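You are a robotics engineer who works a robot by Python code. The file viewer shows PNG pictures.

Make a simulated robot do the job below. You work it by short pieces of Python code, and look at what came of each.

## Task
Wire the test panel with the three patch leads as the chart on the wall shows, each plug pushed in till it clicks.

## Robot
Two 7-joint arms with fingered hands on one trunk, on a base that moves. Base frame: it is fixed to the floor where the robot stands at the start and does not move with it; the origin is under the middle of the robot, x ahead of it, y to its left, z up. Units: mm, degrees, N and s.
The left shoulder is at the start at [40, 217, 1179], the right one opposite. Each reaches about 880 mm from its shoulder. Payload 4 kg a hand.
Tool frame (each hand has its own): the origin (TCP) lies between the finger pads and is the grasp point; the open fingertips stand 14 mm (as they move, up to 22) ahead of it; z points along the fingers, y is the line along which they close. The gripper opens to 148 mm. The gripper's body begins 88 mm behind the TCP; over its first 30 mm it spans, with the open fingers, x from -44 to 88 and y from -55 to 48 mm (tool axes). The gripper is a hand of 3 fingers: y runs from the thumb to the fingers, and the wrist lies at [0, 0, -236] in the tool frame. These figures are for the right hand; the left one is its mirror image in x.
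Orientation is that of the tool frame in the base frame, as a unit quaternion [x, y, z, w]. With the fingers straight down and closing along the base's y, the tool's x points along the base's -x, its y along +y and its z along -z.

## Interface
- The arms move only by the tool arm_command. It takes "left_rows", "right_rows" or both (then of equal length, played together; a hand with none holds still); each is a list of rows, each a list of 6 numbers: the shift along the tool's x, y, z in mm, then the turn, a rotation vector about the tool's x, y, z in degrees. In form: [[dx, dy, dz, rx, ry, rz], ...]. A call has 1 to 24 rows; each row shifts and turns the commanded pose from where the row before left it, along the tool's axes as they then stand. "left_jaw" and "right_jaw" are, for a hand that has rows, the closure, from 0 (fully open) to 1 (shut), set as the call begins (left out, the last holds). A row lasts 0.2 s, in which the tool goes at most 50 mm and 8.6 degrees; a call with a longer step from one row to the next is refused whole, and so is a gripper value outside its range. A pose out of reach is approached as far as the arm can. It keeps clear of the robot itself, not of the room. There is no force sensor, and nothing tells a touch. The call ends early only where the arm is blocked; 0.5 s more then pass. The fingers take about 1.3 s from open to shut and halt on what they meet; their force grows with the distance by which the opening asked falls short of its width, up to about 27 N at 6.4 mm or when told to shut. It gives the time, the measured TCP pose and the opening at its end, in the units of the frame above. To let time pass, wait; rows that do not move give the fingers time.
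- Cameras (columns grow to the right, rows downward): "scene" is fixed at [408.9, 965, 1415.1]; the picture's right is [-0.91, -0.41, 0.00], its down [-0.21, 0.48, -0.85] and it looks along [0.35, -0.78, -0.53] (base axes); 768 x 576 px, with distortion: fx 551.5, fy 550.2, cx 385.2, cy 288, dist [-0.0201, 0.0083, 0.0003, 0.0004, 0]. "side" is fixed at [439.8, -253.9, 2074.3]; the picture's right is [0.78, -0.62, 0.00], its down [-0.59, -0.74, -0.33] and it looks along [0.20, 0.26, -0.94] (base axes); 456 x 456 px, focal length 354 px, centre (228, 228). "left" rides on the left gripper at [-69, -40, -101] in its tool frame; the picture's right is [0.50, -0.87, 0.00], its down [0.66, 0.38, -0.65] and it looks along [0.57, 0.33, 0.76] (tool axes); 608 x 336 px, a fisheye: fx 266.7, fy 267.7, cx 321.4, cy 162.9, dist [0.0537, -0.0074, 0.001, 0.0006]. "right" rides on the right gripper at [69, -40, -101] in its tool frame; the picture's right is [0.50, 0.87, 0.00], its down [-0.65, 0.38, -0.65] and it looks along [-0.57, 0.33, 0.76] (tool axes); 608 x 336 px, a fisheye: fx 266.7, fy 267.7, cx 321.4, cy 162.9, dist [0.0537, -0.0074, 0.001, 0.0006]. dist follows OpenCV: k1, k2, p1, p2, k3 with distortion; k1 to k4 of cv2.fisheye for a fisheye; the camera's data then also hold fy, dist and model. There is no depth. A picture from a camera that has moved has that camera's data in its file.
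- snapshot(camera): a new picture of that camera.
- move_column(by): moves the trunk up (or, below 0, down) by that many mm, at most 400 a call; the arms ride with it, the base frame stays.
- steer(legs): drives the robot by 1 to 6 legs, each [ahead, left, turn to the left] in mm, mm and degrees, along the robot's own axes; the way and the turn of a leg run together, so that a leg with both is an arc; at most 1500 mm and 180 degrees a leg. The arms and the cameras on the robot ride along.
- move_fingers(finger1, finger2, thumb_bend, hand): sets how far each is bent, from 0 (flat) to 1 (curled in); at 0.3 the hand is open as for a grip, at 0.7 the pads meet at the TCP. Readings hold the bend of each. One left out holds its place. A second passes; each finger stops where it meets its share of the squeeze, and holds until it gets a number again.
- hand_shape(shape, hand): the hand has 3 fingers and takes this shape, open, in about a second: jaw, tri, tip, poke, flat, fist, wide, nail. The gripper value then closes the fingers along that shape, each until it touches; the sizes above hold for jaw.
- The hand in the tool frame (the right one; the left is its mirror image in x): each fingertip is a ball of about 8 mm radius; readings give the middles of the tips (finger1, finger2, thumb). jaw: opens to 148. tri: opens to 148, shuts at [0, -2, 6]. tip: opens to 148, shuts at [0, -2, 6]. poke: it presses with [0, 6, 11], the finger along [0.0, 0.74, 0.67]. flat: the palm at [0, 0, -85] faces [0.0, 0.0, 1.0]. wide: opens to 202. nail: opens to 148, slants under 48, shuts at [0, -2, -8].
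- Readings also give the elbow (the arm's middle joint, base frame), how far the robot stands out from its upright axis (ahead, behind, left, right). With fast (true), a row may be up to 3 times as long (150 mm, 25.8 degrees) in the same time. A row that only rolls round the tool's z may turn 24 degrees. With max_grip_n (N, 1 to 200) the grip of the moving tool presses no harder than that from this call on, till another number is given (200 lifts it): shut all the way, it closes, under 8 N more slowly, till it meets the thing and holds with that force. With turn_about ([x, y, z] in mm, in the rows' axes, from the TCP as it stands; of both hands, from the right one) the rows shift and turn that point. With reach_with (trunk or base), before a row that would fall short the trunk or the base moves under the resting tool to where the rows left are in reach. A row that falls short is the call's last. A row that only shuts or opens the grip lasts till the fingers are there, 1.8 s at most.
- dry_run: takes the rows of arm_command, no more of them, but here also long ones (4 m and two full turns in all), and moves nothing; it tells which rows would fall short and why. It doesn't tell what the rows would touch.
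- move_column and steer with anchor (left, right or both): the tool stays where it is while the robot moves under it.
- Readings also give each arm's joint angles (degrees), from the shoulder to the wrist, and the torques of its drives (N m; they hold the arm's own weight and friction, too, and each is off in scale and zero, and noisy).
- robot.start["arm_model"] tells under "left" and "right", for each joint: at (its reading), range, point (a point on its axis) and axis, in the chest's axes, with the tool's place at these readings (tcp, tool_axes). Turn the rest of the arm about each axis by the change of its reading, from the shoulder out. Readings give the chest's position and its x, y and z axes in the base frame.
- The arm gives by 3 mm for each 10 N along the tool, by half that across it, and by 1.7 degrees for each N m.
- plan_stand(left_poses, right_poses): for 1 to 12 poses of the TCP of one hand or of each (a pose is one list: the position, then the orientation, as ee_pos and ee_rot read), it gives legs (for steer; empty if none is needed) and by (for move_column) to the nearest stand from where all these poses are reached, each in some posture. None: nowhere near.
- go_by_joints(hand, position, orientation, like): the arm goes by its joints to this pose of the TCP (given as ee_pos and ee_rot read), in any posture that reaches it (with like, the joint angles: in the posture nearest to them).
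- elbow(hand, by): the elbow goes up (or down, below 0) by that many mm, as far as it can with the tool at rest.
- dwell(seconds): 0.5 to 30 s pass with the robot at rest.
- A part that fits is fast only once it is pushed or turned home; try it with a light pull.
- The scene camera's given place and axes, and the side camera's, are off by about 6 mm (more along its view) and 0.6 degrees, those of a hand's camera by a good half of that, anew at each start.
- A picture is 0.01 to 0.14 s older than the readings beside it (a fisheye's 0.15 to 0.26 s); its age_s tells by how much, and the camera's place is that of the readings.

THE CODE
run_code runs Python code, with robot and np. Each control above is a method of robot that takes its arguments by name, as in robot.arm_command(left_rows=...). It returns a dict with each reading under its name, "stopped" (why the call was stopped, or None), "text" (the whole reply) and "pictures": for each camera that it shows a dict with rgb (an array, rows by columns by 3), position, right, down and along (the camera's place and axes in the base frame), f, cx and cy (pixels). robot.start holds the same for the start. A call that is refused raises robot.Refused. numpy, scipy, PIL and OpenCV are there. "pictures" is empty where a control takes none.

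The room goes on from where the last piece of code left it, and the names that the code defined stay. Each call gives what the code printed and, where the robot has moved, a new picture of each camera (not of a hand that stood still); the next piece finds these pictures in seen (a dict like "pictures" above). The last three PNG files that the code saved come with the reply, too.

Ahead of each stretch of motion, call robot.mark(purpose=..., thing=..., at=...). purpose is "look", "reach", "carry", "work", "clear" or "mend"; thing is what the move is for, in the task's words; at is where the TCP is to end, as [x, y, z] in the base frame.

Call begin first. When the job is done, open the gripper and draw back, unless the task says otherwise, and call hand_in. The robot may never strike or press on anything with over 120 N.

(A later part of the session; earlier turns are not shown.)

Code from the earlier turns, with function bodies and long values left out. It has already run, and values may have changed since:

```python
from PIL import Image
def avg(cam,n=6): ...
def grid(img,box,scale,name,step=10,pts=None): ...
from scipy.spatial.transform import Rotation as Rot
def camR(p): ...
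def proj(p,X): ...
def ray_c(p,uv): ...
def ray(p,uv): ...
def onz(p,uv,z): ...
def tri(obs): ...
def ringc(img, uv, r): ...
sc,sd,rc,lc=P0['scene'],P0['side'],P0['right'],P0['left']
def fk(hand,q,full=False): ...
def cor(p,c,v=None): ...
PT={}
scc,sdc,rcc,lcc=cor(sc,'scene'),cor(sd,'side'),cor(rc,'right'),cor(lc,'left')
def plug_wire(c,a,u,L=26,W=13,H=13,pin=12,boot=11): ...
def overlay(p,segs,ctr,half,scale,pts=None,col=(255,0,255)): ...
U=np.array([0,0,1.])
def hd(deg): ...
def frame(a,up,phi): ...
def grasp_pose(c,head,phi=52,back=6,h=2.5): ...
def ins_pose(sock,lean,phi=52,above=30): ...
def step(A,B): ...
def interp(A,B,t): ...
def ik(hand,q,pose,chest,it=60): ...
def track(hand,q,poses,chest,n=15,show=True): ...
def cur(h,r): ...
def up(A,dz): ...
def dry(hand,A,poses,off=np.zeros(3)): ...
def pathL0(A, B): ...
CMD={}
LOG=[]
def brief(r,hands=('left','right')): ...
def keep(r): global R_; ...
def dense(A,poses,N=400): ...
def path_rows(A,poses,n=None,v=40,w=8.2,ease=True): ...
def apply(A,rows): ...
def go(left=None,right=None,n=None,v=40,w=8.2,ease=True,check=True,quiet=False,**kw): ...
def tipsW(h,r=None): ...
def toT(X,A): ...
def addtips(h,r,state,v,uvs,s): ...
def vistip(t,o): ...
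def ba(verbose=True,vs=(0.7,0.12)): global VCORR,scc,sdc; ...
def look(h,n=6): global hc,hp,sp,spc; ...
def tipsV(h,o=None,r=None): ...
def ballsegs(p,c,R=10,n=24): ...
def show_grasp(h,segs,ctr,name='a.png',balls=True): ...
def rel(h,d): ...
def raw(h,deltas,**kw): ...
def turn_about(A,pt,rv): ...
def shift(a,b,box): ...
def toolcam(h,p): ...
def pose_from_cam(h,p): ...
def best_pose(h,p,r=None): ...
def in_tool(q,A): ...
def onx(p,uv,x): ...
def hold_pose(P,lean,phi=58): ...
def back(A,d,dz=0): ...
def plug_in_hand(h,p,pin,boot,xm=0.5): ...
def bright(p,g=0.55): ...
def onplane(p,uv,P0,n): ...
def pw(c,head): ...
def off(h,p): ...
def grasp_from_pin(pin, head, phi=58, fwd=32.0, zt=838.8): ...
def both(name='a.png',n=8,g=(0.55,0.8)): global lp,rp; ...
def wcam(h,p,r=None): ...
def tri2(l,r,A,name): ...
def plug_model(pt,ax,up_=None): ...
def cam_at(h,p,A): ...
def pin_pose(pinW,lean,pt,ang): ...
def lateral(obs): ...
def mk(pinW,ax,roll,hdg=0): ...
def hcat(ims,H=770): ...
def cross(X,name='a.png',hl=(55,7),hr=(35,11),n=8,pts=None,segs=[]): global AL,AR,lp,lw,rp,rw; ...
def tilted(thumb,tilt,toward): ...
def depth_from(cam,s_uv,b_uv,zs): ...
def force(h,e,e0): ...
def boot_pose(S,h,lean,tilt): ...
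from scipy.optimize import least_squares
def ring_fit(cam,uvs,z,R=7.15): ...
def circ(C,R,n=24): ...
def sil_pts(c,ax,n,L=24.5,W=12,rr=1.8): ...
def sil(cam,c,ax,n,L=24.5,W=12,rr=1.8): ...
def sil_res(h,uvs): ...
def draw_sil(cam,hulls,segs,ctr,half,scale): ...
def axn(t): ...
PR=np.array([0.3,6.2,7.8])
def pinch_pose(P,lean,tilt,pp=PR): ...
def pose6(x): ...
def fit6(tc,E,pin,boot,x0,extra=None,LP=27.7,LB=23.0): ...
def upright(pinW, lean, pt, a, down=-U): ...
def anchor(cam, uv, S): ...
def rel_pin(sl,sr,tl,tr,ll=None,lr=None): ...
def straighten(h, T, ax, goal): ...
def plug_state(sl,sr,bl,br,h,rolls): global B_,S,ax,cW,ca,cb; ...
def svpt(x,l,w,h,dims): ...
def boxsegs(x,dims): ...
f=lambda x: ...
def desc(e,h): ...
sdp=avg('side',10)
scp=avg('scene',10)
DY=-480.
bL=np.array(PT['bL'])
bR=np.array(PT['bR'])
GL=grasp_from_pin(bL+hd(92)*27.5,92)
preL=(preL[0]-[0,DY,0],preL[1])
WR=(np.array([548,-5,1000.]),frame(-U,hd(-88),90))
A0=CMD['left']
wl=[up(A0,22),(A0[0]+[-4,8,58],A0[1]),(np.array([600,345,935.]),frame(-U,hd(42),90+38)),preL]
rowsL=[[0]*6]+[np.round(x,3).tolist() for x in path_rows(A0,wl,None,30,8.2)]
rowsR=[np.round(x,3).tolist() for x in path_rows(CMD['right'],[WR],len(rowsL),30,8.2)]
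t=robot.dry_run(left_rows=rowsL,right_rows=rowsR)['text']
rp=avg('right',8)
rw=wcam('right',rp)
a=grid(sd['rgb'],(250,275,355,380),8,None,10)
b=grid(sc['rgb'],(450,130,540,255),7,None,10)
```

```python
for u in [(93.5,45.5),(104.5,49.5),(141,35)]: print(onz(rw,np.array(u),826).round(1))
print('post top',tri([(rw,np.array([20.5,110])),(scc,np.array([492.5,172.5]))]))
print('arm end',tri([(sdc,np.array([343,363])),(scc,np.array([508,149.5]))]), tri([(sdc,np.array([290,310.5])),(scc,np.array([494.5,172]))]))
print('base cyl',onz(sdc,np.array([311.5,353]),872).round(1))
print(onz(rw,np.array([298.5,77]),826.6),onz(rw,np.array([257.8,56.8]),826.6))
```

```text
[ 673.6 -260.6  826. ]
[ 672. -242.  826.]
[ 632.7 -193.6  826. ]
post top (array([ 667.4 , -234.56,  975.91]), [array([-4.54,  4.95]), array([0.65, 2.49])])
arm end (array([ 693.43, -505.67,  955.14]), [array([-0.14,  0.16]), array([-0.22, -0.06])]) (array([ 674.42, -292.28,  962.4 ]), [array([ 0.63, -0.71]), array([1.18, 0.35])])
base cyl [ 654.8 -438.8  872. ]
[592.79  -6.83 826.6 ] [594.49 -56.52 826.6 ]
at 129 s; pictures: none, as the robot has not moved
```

```python
sdp=cor(avg('side',8),'side'); scp=cor(avg('scene',6),'scene')
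P,Q,pp,aa=fk('left',R_['left_joint angles'],True); ch=np.array(R_['chest position']); A=cur('left',R_); Wc=A[0]-A[1][:,2]*236; print(Wc,pp[5]+ch,aa[4:],(pp+ch).round())
segs=[]
for x in (640,650,660,670): segs.append((np.array([x,150,Wc[2]]),np.array([x,280,Wc[2]])))
a=overlay(bright(sdp,0.8),segs,Wc,36,11,proj(sdp,Wc)); b=overlay(bright(scp,0.8),segs,Wc,60,7,proj(scp,Wc))
Image.fromarray(hcat([a,b])).save('a.png')
```

```text
[ 599.21  205.96 1038.34] [ 595.92  209.93 1040.77] [[ 0.05  0.78  0.62]
 [ 0.56 -0.05  0.83]
 [ 0.03 -0.85  0.53]] [[ 219.  407. 1176.]
 [ 219.  477. 1176.]
 [ 327.  470. 1192.]
 [ 581.  432. 1210.]
 [ 606.  358. 1158.]
 [ 596.  210. 1041.]
 [ 594.  257. 1012.]]
at 129 s; pictures: a.png
```

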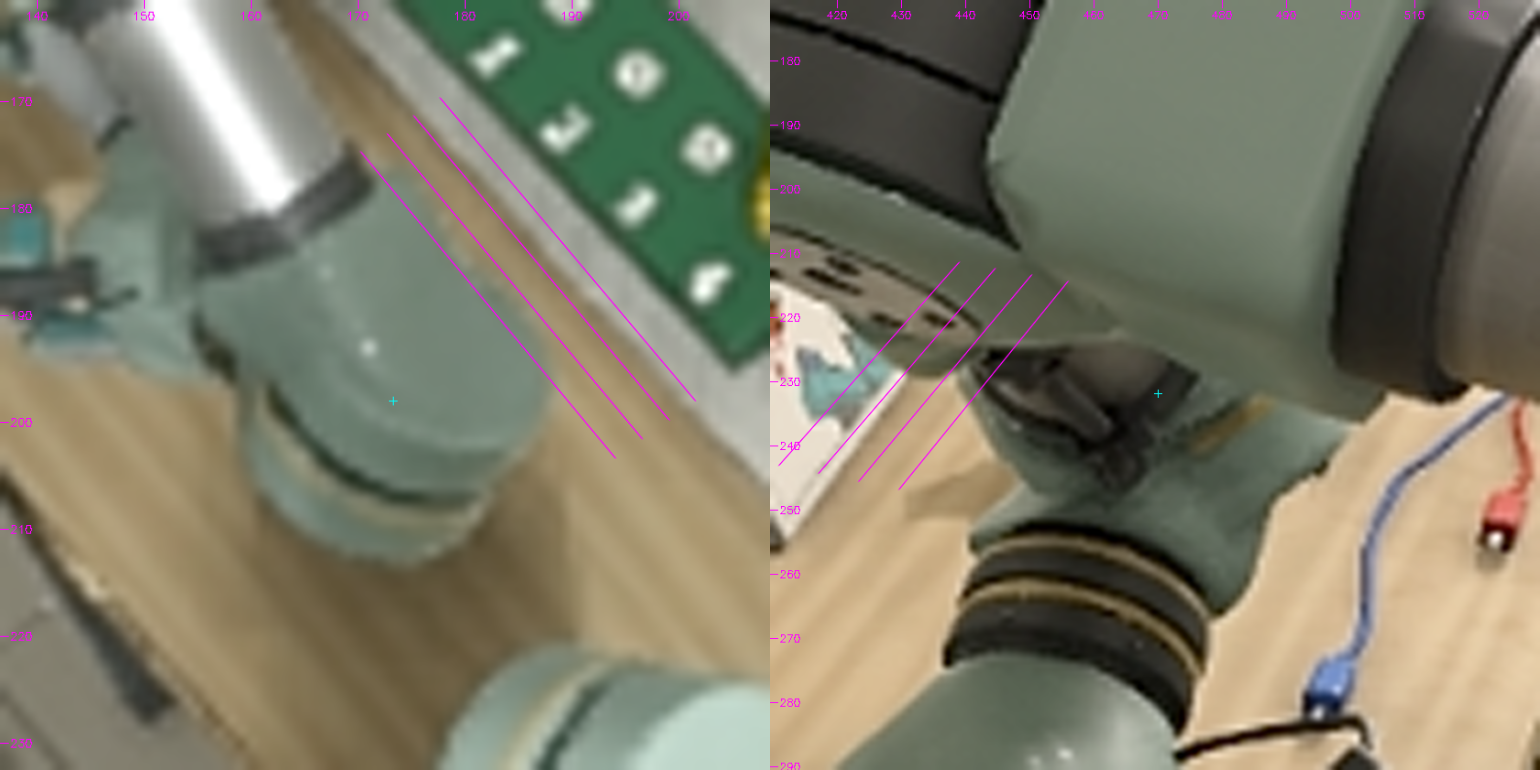

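```python
robot.mark(purpose='reach',thing='blue lead',at=(preL[0]+[0,DY,0]).round().tolist())
def steer(legs):
    r0=R_; offs={h:(CMD[h][0]-cur(h,r0)[0],CMD[h][1]@cur(h,r0)[1].T) for h in CMD}
    b0=r0['robot x, y, heading']; r=keep(robot.steer(legs=legs)); b1=r['robot x, y, heading']
    Rz=Rot.from_euler('z',b1[2]-b0[2],degrees=True).as_matrix()
    for h in CMD: CMD[h]=(Rz@(CMD[h][0]-[b0[0],b0[1],0])+[b1[0],b1[1],0],Rz@CMD[h][1])
    brief(r); return r
r=steer([[-4,DY,0]])
lp=avg('left',8); rp=avg('right',8); lw,rw=wcam('left',lp),wcam('right',rp)
a=overlay(bright(lw,0.7),pw(bL,92),bL,35,11); b=overlay(bright(rw,0.7),pw(bR,-87.6),bR,35,11)
Image.fromarray(hcat([a,b])).save('a.png'); print(off('left',lp),off('right',rp))
```

```text
t 132.0 stopped None base [171.9, -206.5, -0.6] chest [177.3, -210.2, 1176.6]
left [584.6, -63.2, 914.1] off cmd (base) [-5.4  2.9  2. ] rot [-0.1 -0.3  0.7] w 56.6 bend [0.55, 0.55, 0.55] tips [[-31.3, 18.4, 6.3], [31.0, 17.2, 5.9], [-0.1, -36.2, 6.5]]
   q [98.1, -3.3, -127.5, 95.6, -133.3, 141.1, 131.1] elbow [576.3, -40.3, 1212.1] tau [18.71, 0.11, 4.45, -0.75, 0.1, 0.6, -0.08]
right [541.0, -473.7, 1003.6] off cmd (base) [0.8 2.9 3.6] rot [-0.1 -0.2  0.5] w 24.8 bend [0.64, 0.63, 0.64] tips [[16.9, 10.0, 5.5], [-17.9, 10.3, 6.5], [0.0, -20.1, 6.0]]
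   q [89.3, 58.1, -74.8, 130.6, -125.8, 126.4, 116.0] elbow [426.7, -724.4, 1182.1] tau [13.06, 0.92, 6.27, -0.58, 0.09, -0.05, -0.14]
[-4.87  2.47  1.9 ] [0.59 3.33 3.5 ]
at 132 s; pictures: scene, right, left, side, a.png
```

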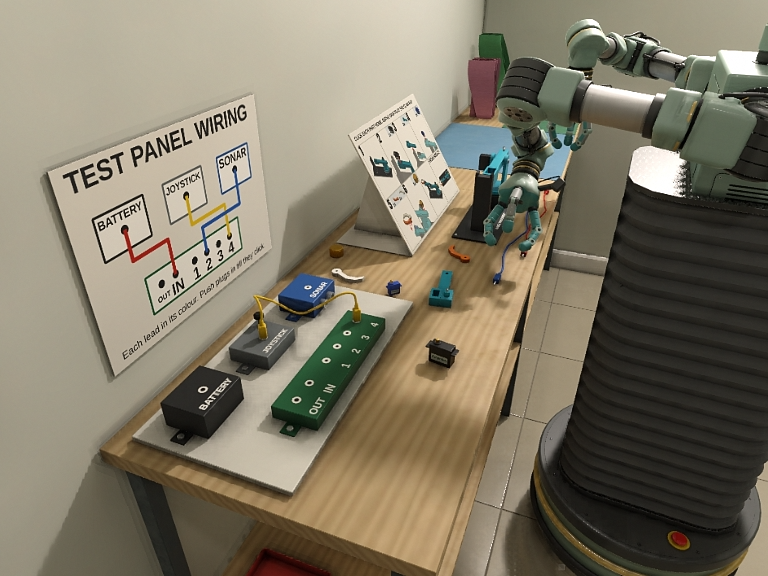

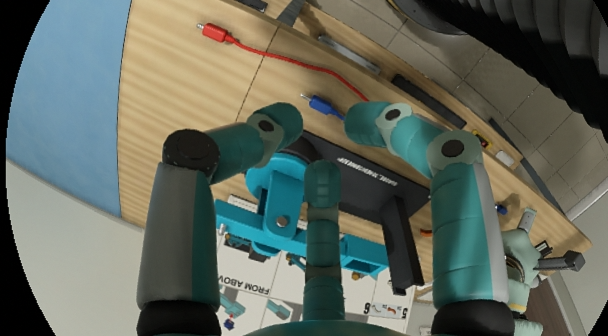

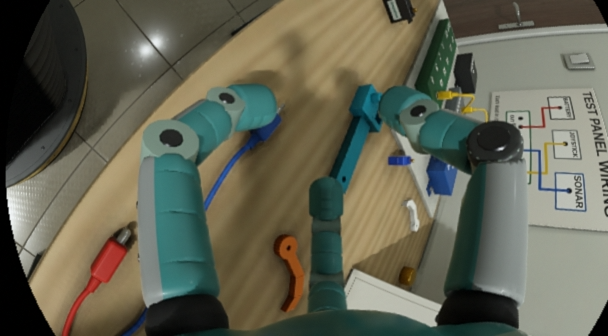

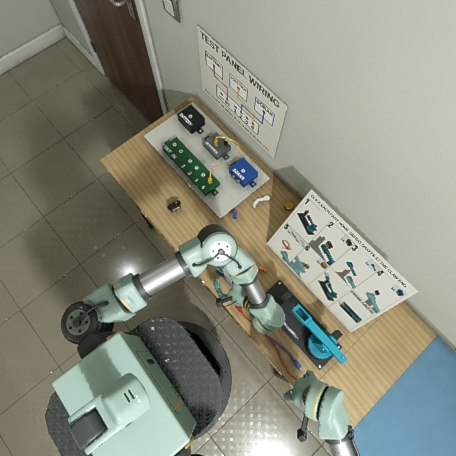

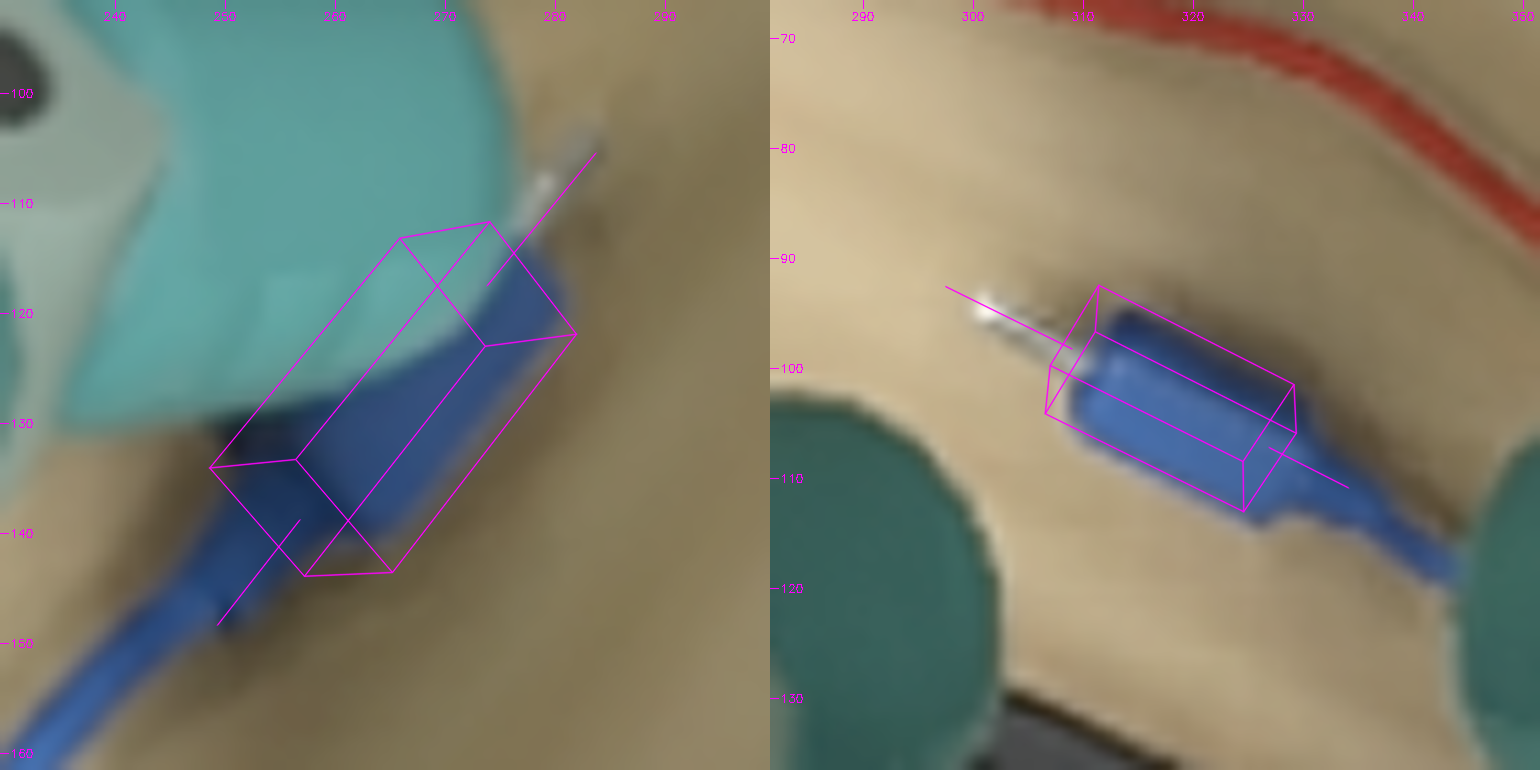

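```python
def resync(h,p,o,rot):
    A=best_pose(h,p); CMD[h]=(A[0]-np.array(o),Rot.from_rotvec(np.radians(rot)).inv().as_matrix()@A[1])
resync('left',lp,[-1.7,0.4,1.8],[0.1,-0.3,0.2]); resync('right',rp,[-0.6,0.8,2.4],[0.1,-0.2,0.3])
def pinhead(cam,pin,boot):
    a,b=onz(cam,np.array(pin,float),826.6),onz(cam,np.array(boot,float),826.6); h=np.degrees(np.arctan2((a-b)[1],(a-b)[0])); print('pin',a.round(1),'boot',b.round(1),'len %.1f head %.1f'%(np.linalg.norm(a-b),h)); return a,h
pl,hl_=pinhead(lw,(284,103.6),(248,146.3)); pr,hr_=pinhead(rw,(300,94.3),(336.5,113.2))
pinL=(pl+np.array([592.8,-6.8,826.6]))/2
GL=grasp_from_pin(pinL,92.3); GL=turn_about(GL,GL[0]+GL[1]@PR,np.array([0,0,-2.3]))
oL=np.array([-1.5,0.6,1.8]); Gc=(GL[0]-oL,GL[1]); print(GL[0])
robot.mark(purpose='reach',thing='blue plug (near end)',at=Gc[0].round().tolist())
r=go(left=[back(Gc,24,14),Gc],v=22,left_jaw=0.81); 
lp=avg('left',8); lw=wcam('left',bright(lp,0.7)); print(off('left',lp),best_pose('left',lp)[0])
c=pinL-hd(92.3)*27.7
Image.fromarray(draw_sil(lw,[sil(lw,c,hd(92.3),U)],[(c+hd(92.3)*27.7,c-hd(92.3)*23)],c,55,8)).save('a.png')
```

```text
pin [591.1  -5.6 826.6] boot [591.8 -55.7 826.6] len 50.0 head 90.8
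pin [ 603.4 -464.8  826.6] boot [ 602.  -415.2  826.6] len 49.6 head -88.4
[593.1  -38.17 838.8 ]
rows 5
t 133.5 stopped None base [171.8, -206.5, -0.6] chest [178.1, -211.3, 1177.0]
left [594.3, -40.3, 839.5] off cmd (base) [-0.3 -1.5  2.5] rot [ 0.3 -0.4  0.2] w 26.3 bend [0.63, 0.63, 0.63] tips [[-18.2, 9.2, 5.6], [18.0, 9.5, 5.9], [0.1, -20.8, 5.8]]
   q [89.1, -1.7, -132.0, 91.4, -138.5, 134.9, 134.0] elbow [577.2, -29.6, 1153.5] tau [16.57, 0.69, 4.03, -0.16, 0.01, -0.11, -0.06]
[-0.59 -0.91  2.15] [594.   -39.69 839.15]
at 133 s; pictures: scene, left, side, a.png
```

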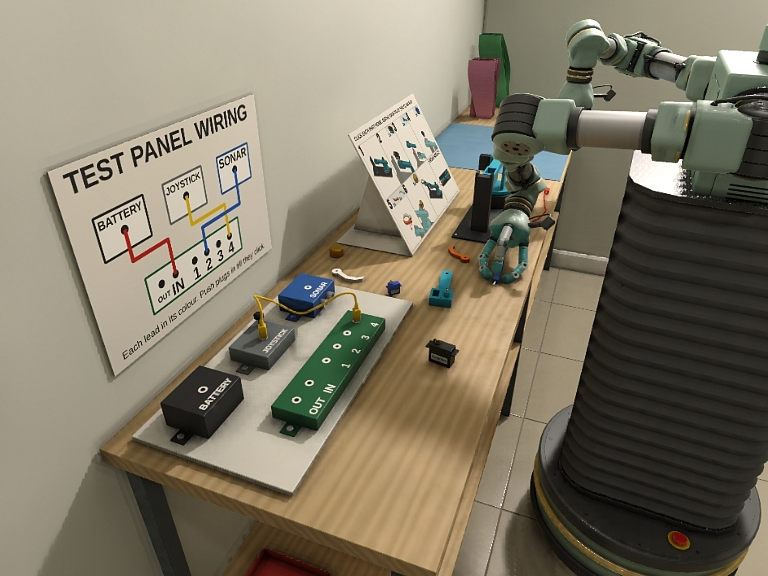

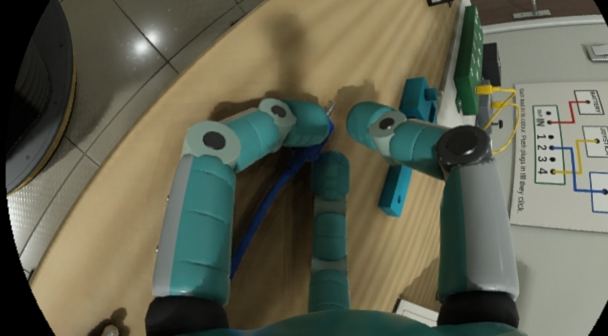

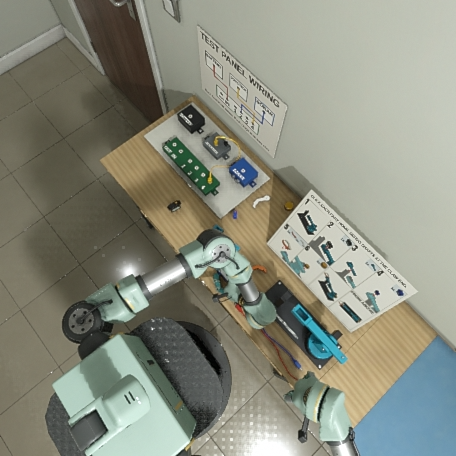

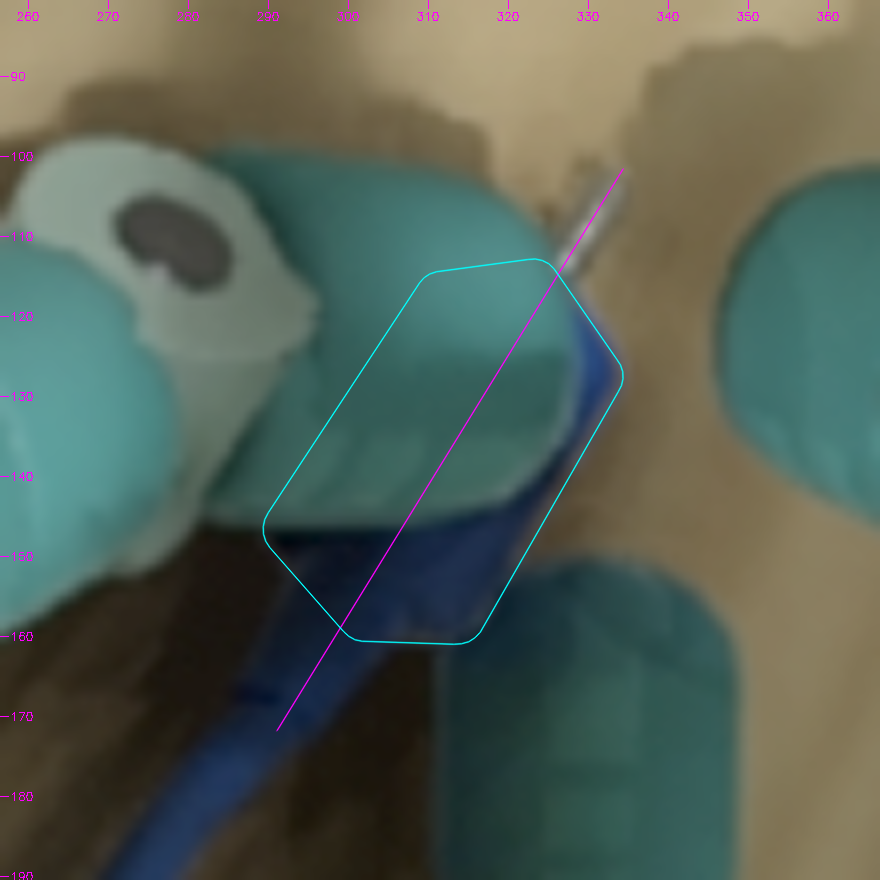

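```python
r=keep(robot.move_fingers(finger1=0.70,finger2=0.70,hand='left')); brief(r,['left'])
lp=avg('left',6); a=grid(bright(lp,0.6)['rgb'],(270,85,370,190),8,None)
r=keep(robot.move_fingers(thumb_bend=0.70,hand='left')); brief(r,['left'])
lp=avg('left',6); b=grid(bright(lp,0.6)['rgb'],(270,85,370,190),8,None)
Image.fromarray(np.hstack([a,b])).save('a.png')
```

```text
t 134.6 stopped None base [171.8, -206.4, -0.6] chest [178.5, -211.0, 1177.0]
left [593.9, -40.7, 839.1] off cmd (base) [-0.7 -1.9  2.1] rot [ 0.3 -0.2  0.1] w 15.6 bend [0.65, 0.66, 0.62] tips [[-13.0, 6.4, 8.9], [11.9, 6.1, 9.5], [0.2, -21.4, 5.4]]
   q [89.0, -1.8, -131.9, 91.4, -138.5, 134.9, 134.1] elbow [579.3, -29.6, 1152.3] tau [18.5, 0.26, 4.13, -0.34, -0.1, 0.34, -0.02]
t 135.5 stopped None base [171.8, -206.4, -0.6] chest [178.5, -211.0, 1177.0]
left [594.0, -40.6, 839.0] off cmd (base) [-0.6 -1.8  2. ] rot [ 0.3 -0.4  0.2] w 3.9 bend [0.65, 0.66, 0.7] tips [[-13.0, 6.4, 8.9], [11.9, 6.1, 9.5], [0.5, -7.5, 5.6]]
   q [89.0, -1.8, -131.9, 91.4, -138.5, 134.9, 134.1] elbow [579.3, -29.6, 1152.3] tau [18.17, 0.38, 3.96, -0.2, -0.04, 0.41, -0.01]
at 136 s; pictures: scene, left, side, a.png
```

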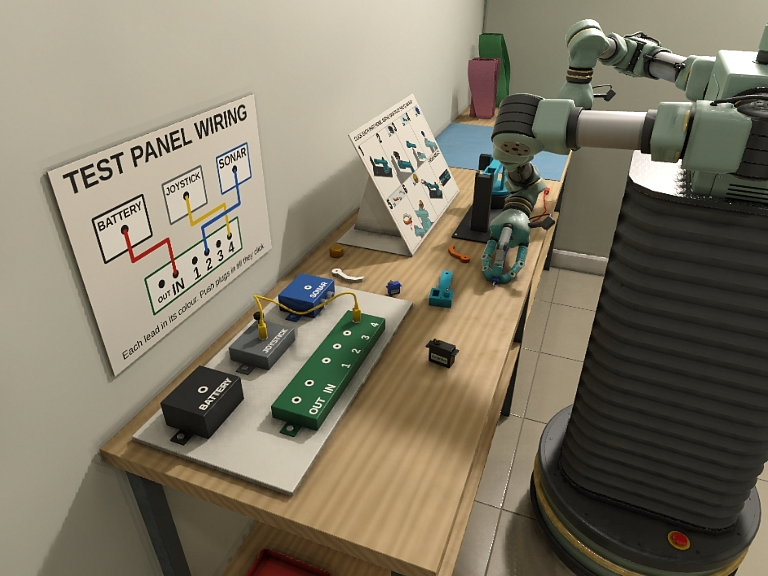

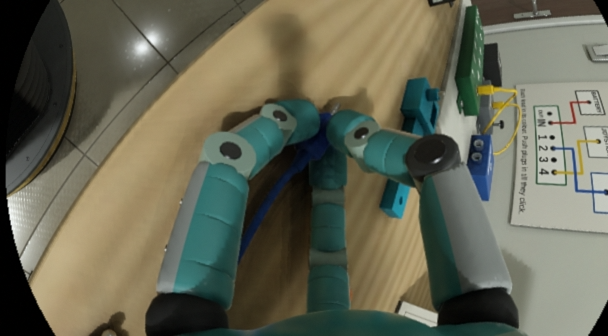

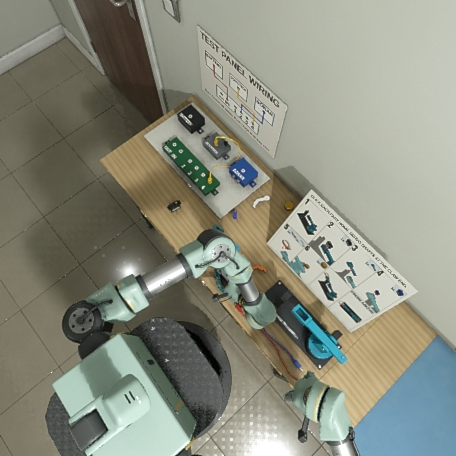

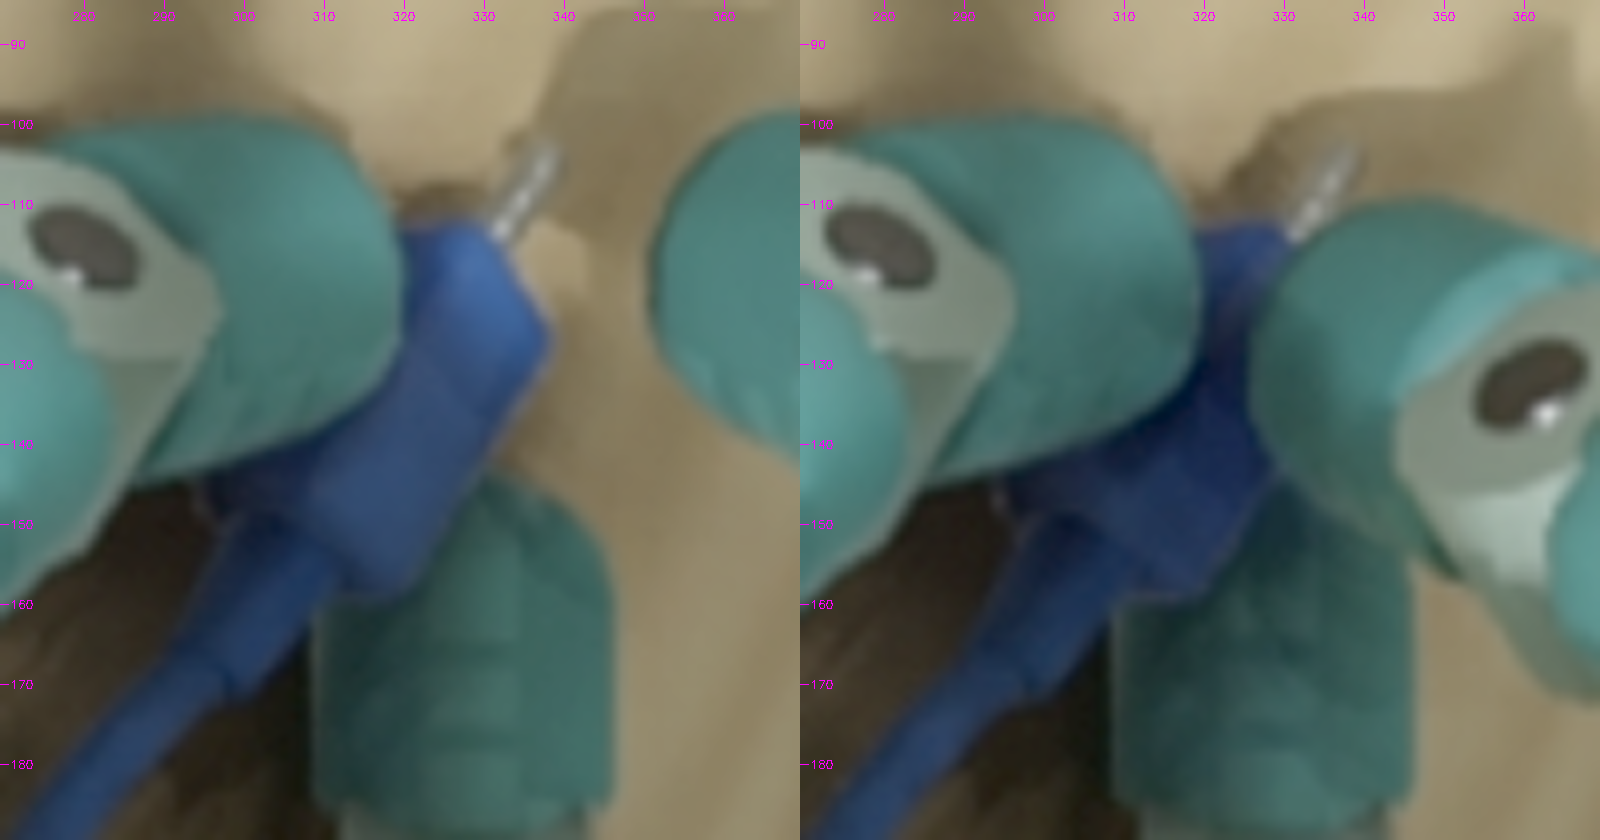

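```python
PL=np.array([-0.5,6.2,9.0]); P0=CMD['left'][0]+CMD['left'][1]@PL; print(P0)
wl=[pinch_pose(P0+[0,-4,10],90,-58,PL),pinch_pose(P0+[-1,-24,28],91,-34,PL),pinch_pose(P0+[-2,-46,40],93,-10,PL),pinch_pose(P0+[-3,-66,47],95,15,PL)]
GR=grasp_from_pin(pr,-88.2); oR=np.array([-0.6,0.6,2.0]); GRc=(GR[0]-oR,GR[1]); BR=back(GRc,42,6)
wr=[(np.array([565,-455,975.]),frame(-U,hd(-88),90+18)),(np.array([590,-420,925.]),frame(-U,hd(-88),90+42)),BR]
ch=np.array(R_['chest position']); track('left',R_['left_joint angles'],wl,ch); track('right',R_['right_joint angles'],wr+[GRc],ch)
robot.mark(purpose='reach',thing='blue plug (far end), near end lifted',at=GRc[0].round().tolist())
r=go(left=wl,right=wr,n=13,v=22,right_jaw=0.81)
if r:
    lp=avg('left',6); rp=avg('right',8); lw,rw=wcam('left',lp),wcam('right',rp)
    a=grid(bright(lp,0.6)['rgb'],(270,85,370,190),8,None); b=overlay(bright(rw,0.7),pw(pr-hd(-88.2)*27.5,-88.2),bR,45,9)
    Image.fromarray(hcat([a,b])).save('a.png'); print(off('right',rp))
```

```text
[594.1  -34.43 826.97]
left [595. -43. 847.] q [  90.   -3. -132.   90. -138.  135.  132.] err 0.0 worst 0.0 elbow [ 577.  -34. 1157.] wrist [ 595. -243.  972.]
left [594. -58. 866.] q [  91.   13. -114.  105. -137.  125.  139.] err 0.1 worst 0.2 elbow [ 576.   64. 1175.] wrist [ 596. -190. 1061.]
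left [592. -76. 877.] q [  86.   29.  -98.  114. -134.  113.  142.] err 0.1 worst 0.1 elbow [ 547.  156. 1150.] wrist [ 594. -117. 1109.]
left [591. -92. 881.] q [  73.   43.  -82.  120. -128.   94.  143.] err 0.2 worst 0.2 elbow [ 492.  232. 1100.] wrist [ 586.  -31. 1109.]
right [ 565. -455.  975.] q [  94.   43.  -92.  126. -140.  136.  119.] err 0.1 worst 0.1 elbow [ 500. -654. 1201.] wrist [ 562. -382. 1199.]
right [ 590. -420.  925.] q [  95.   19. -113.  113. -149.  144.  124.] err 0.2 worst 0.2 elbow [ 567. -522. 1202.] wrist [ 584. -262. 1100.]
right [ 602. -398.  865.] q [  89.    3. -126.   95. -151.  146.  123.] err 0.1 worst 0.1 elbow [ 579. -422. 1156.] wrist [ 595. -198.  990.]
right [ 603. -433.  837.] q [  86.    7. -128.   96. -154.  142.  125.] err 0.0 worst 0.0 elbow [ 577. -451. 1137.] wrist [ 597. -234.  962.]
rows 13
t 139.5 stopped None base [171.8, -206.4, -0.6] chest [177.6, -209.4, 1176.2]
left [591.8, -92.3, 882.6] off cmd (base) [ 0.9 -0.2  1.5] rot [ 0.1 -0.4  0.1] w 4.9 bend [0.65, 0.66, 0.7] tips [[-13.6, 7.7, 9.6], [11.9, 6.1, 9.5], [0.5, -7.5, 5.6]]
   q [73.3, 42.9, -81.2, 122.0, -129.3, 95.1, 144.6] elbow [493.0, 230.6, 1098.3] tau [15.98, 1.83, 6.66, 1.49, 0.01, -0.08, -0.01]
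right [602.1, -398.6, 867.7] off cmd (base) [ 0.2 -0.8  2.6] rot [ 0.4 -0.2  0.2] w 28.0 bend [0.62, 0.63, 0.63] tips [[19.5, 10.8, 5.8], [-18.9, 10.5, 6.2], [-0.1, -22.4, 5.7]]
   q [93.0, 0.9, -130.3, 96.6, -141.2, 136.9, 130.8] elbow [575.8, -412.8, 1177.4] tau [18.16, 0.54, 4.96, 0.19, 0.1, 0.38, -0.08]
[-0.13 -0.74  2.15]
at 140 s; pictures: scene, right, left, side, a.png
```

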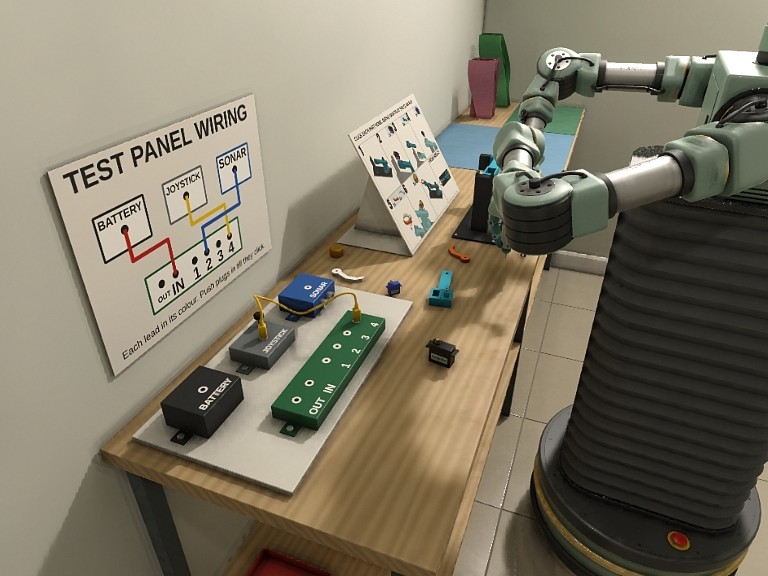

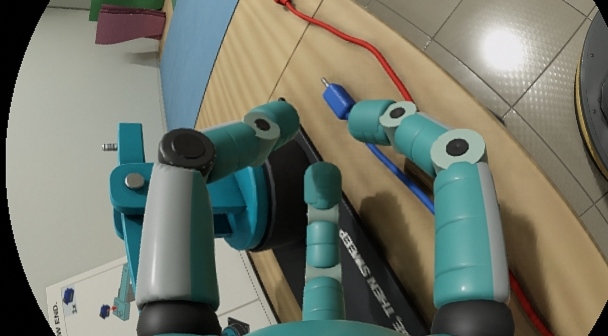

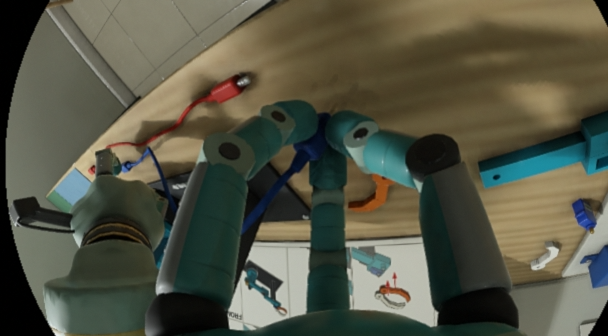

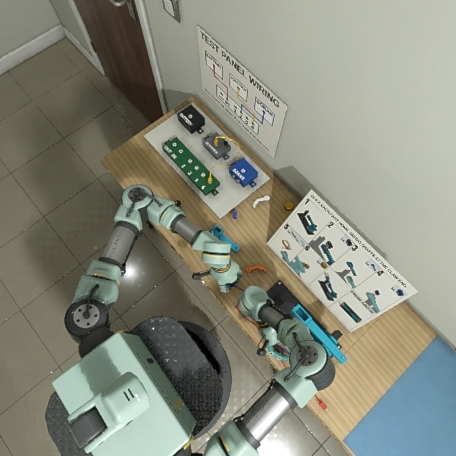

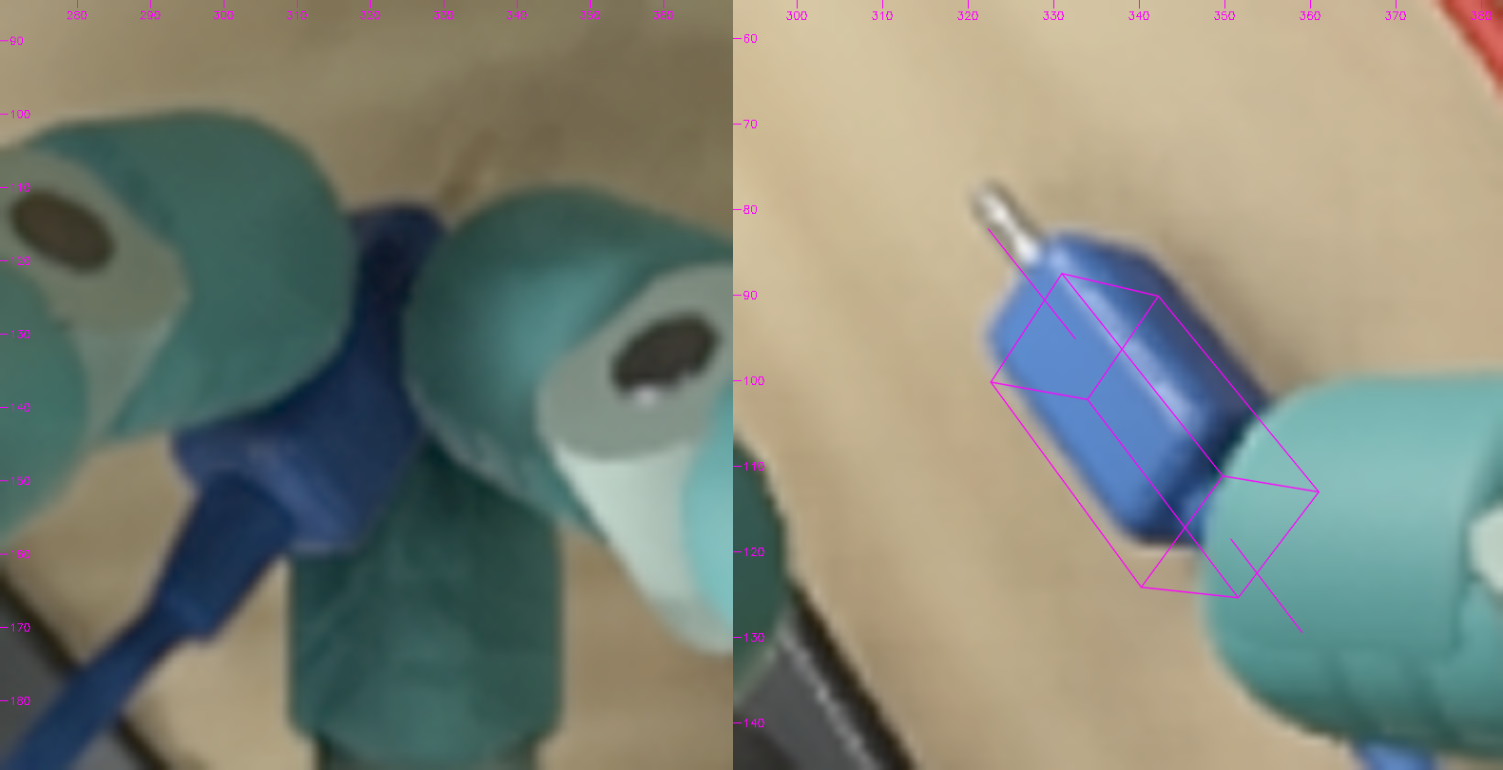

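```python
def fit_bench(cam,E,pin,x0):
    def f(x):
        c=np.array([x[0],x[1],826.6]); r=[sil_res(sil(cam,c,hd(x[2]),U,24.3,12.1),E)]
        if pin is not None: r.append(proj(cam,c+hd(x[2])*27.7)[0]-pin)
        return np.concatenate(r)
    def jac(x):
        f0=f(x); return np.array([(f(x+np.eye(3)[i]*0.1)-f0)/0.1 for i in range(3)]).T
    s=least_squares(f,x0,jac); x=s.x; c=np.array([x[0],x[1],826.6]); print('centre',c.round(1),'head %.1f'%x[2],'rms %.2f'%np.sqrt((s.fun**2).mean())); return c,x[2]
c,h=fit_bench(rw,[(322,95),(325,89),(331,82.8),(337,84),(342,86.5),(350,96),(355,102),(325,101),(333,111),(339,118.3),(344,119.5)],np.array([321.8,78]),[602,-441,-88])
Image.fromarray(draw_sil(bright(rw,0.8),[sil(rw,c,hd(h),U)],[(c+hd(h)*27.7,c-hd(h)*23)],c,40,9)).save('a.png')
Image.fromarray(np.vstack([bright(lp,0.6)['rgb'],rp['rgb']])).resize((1368,1512),Image.LANCZOS).save('b.png')
```

```text
centre [ 601.1 -440.7  826.6] head -88.3 rms 0.49
at 140 s; pictures: a.png, b.png
```

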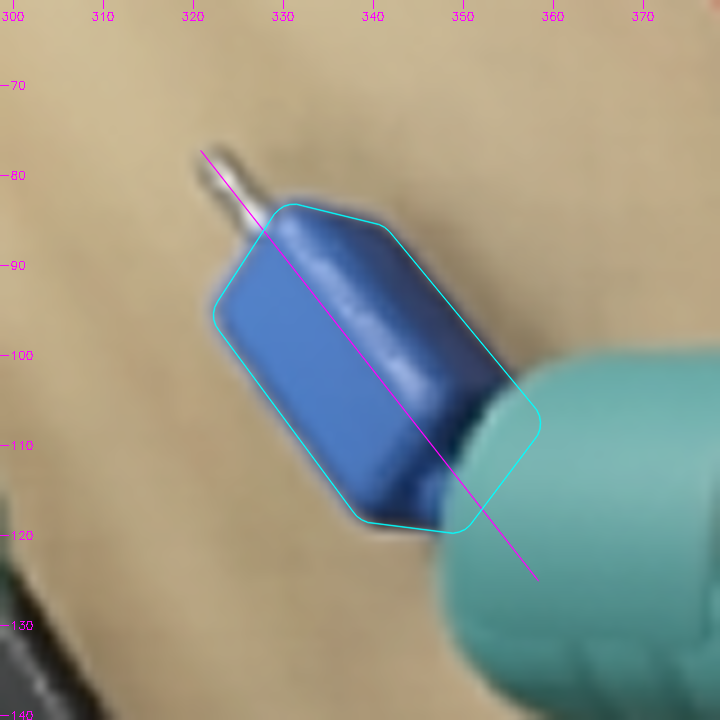

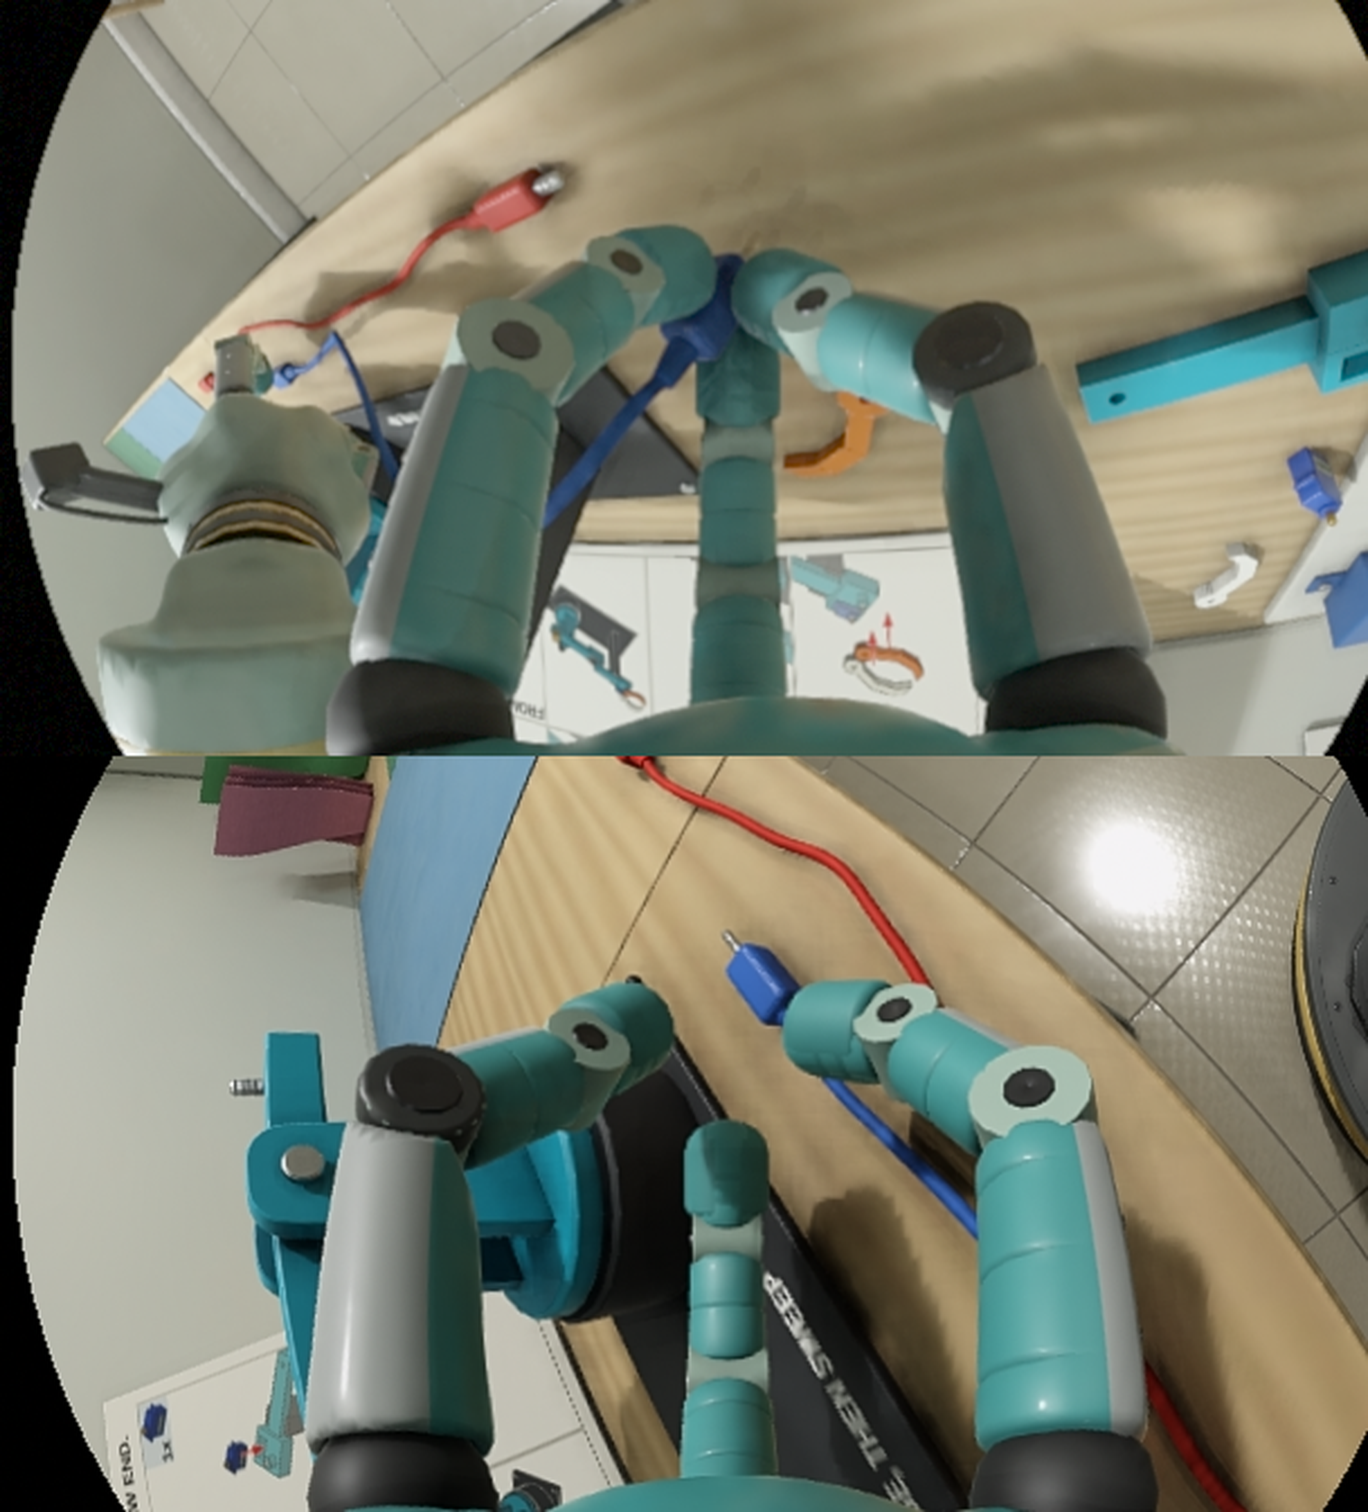

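```python
pinR=c+hd(h)*27.7; GR=grasp_from_pin(pinR,h,fwd=33.3,zt=839.0); oR=off('right',rp); GRc=(GR[0]-oR,GR[1])
r=go(right=[back(GRc,16,7),GRc],v=18)
rp=avg('right',8); rw=wcam('right',bright(rp,0.8)); print(off('right',rp),best_pose('right',rp)[0],GR[0])
Image.fromarray(draw_sil(rw,[sil(rw,c,hd(h),U)],[(c+hd(h)*27.7,c-hd(h)*23)],c,55,8)).save('a.png')
```

```text
rows 4
t 140.9 stopped None base [171.8, -206.4, -0.6] chest [177.4, -208.3, 1176.4]
right [599.5, -433.4, 840.0] off cmd (base) [-1.6  1.   3.1] rot [ 0.4 -0.2  0.1] w 28.2 bend [0.63, 0.63, 0.63] tips [[18.8, 9.2, 5.6], [-18.8, 10.2, 5.2], [-0.1, -22.4, 5.7]]
   q [90.1, 5.4, -132.4, 97.9, -144.2, 133.7, 133.1] elbow [576.2, -441.4, 1158.8] tau [16.56, 1.5, 3.69, 0.13, -0.01, -0.04, -0.09]
[-1.86  0.73  2.69] [ 599.21 -433.65  839.55] [ 600.95 -435.13  839.  ]
at 141 s; pictures: scene, right, side, a.png
```

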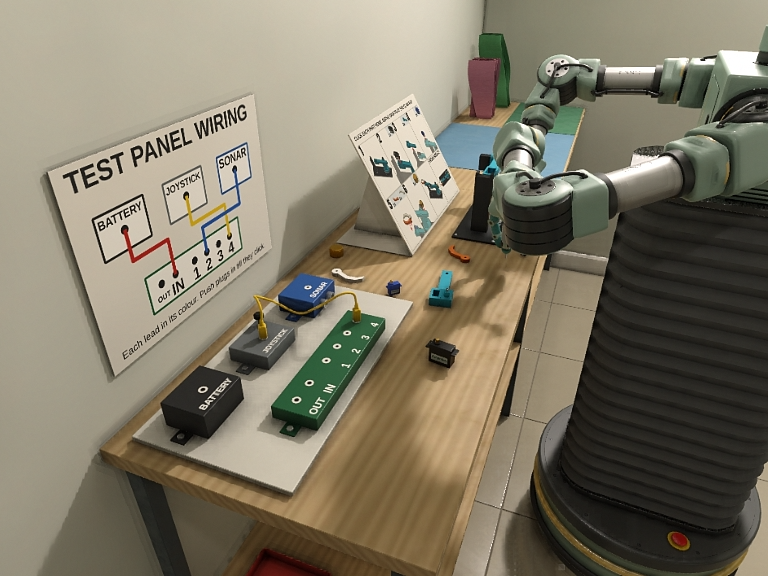

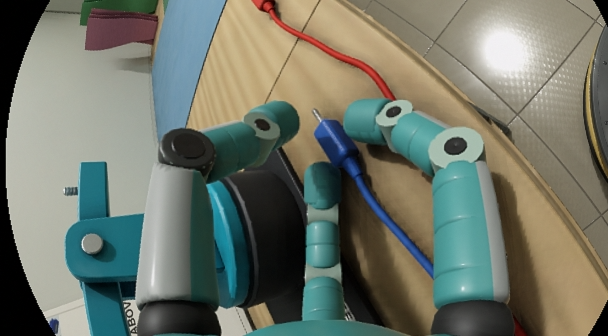

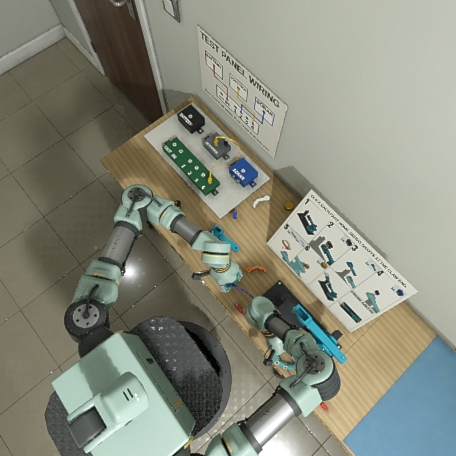

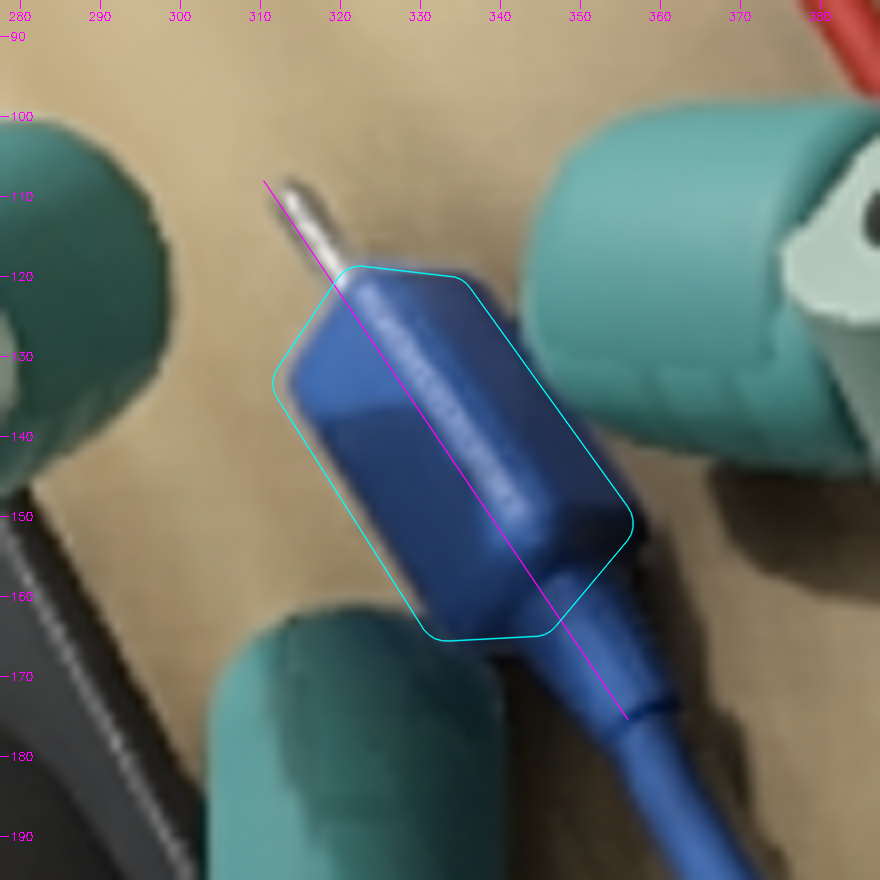

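```python
r=keep(robot.move_fingers(finger1=0.70,finger2=0.70,hand='right')); brief(r,['right'])
rp=avg('right',6); a=grid(bright(rp,0.8)['rgb'],(280,85,380,190),8,None)
r=keep(robot.move_fingers(thumb_bend=0.70,hand='right')); brief(r,['right'])
rp=avg('right',6); b=grid(bright(rp,0.8)['rgb'],(280,85,380,190),8,None)
Image.fromarray(np.hstack([a,b])).save('a.png')
```

```text
t 142.2 stopped None base [171.8, -206.4, -0.6] chest [176.6, -210.2, 1176.1]
right [599.2, -436.2, 838.8] off cmd (base) [-1.9 -1.8  1.9] rot [ 0.4 -0.3  0.3] w 12.5 bend [0.69, 0.63, 0.63] tips [[8.1, 4.0, 7.1], [-16.1, 5.6, 11.8], [-0.1, -22.4, 5.7]]
   q [90.0, 5.3, -132.6, 98.0, -144.4, 133.7, 133.3] elbow [577.0, -441.3, 1156.4] tau [17.48, 0.15, 4.77, 0.04, -0.08, 0.05, -0.12]
t 143.4 stopped None base [171.8, -206.4, -0.6] chest [176.6, -210.1, 1176.2]
right [599.0, -436.1, 838.7] off cmd (base) [-2.1 -1.7  1.8] rot [ 0.4 -0.3  0.3] w 1.4 bend [0.68, 0.64, 0.69] tips [[9.2, 5.1, 4.8], [-13.9, 6.2, 11.1], [0.3, -9.1, 5.8]]
   q [90.0, 5.4, -132.6, 98.0, -144.4, 133.7, 133.3] elbow [577.0, -441.3, 1156.4] tau [18.56, -0.04, 4.9, 0.13, -0.01, 0.04, -0.13]
at 144 s; pictures: scene, right, side, a.png
```

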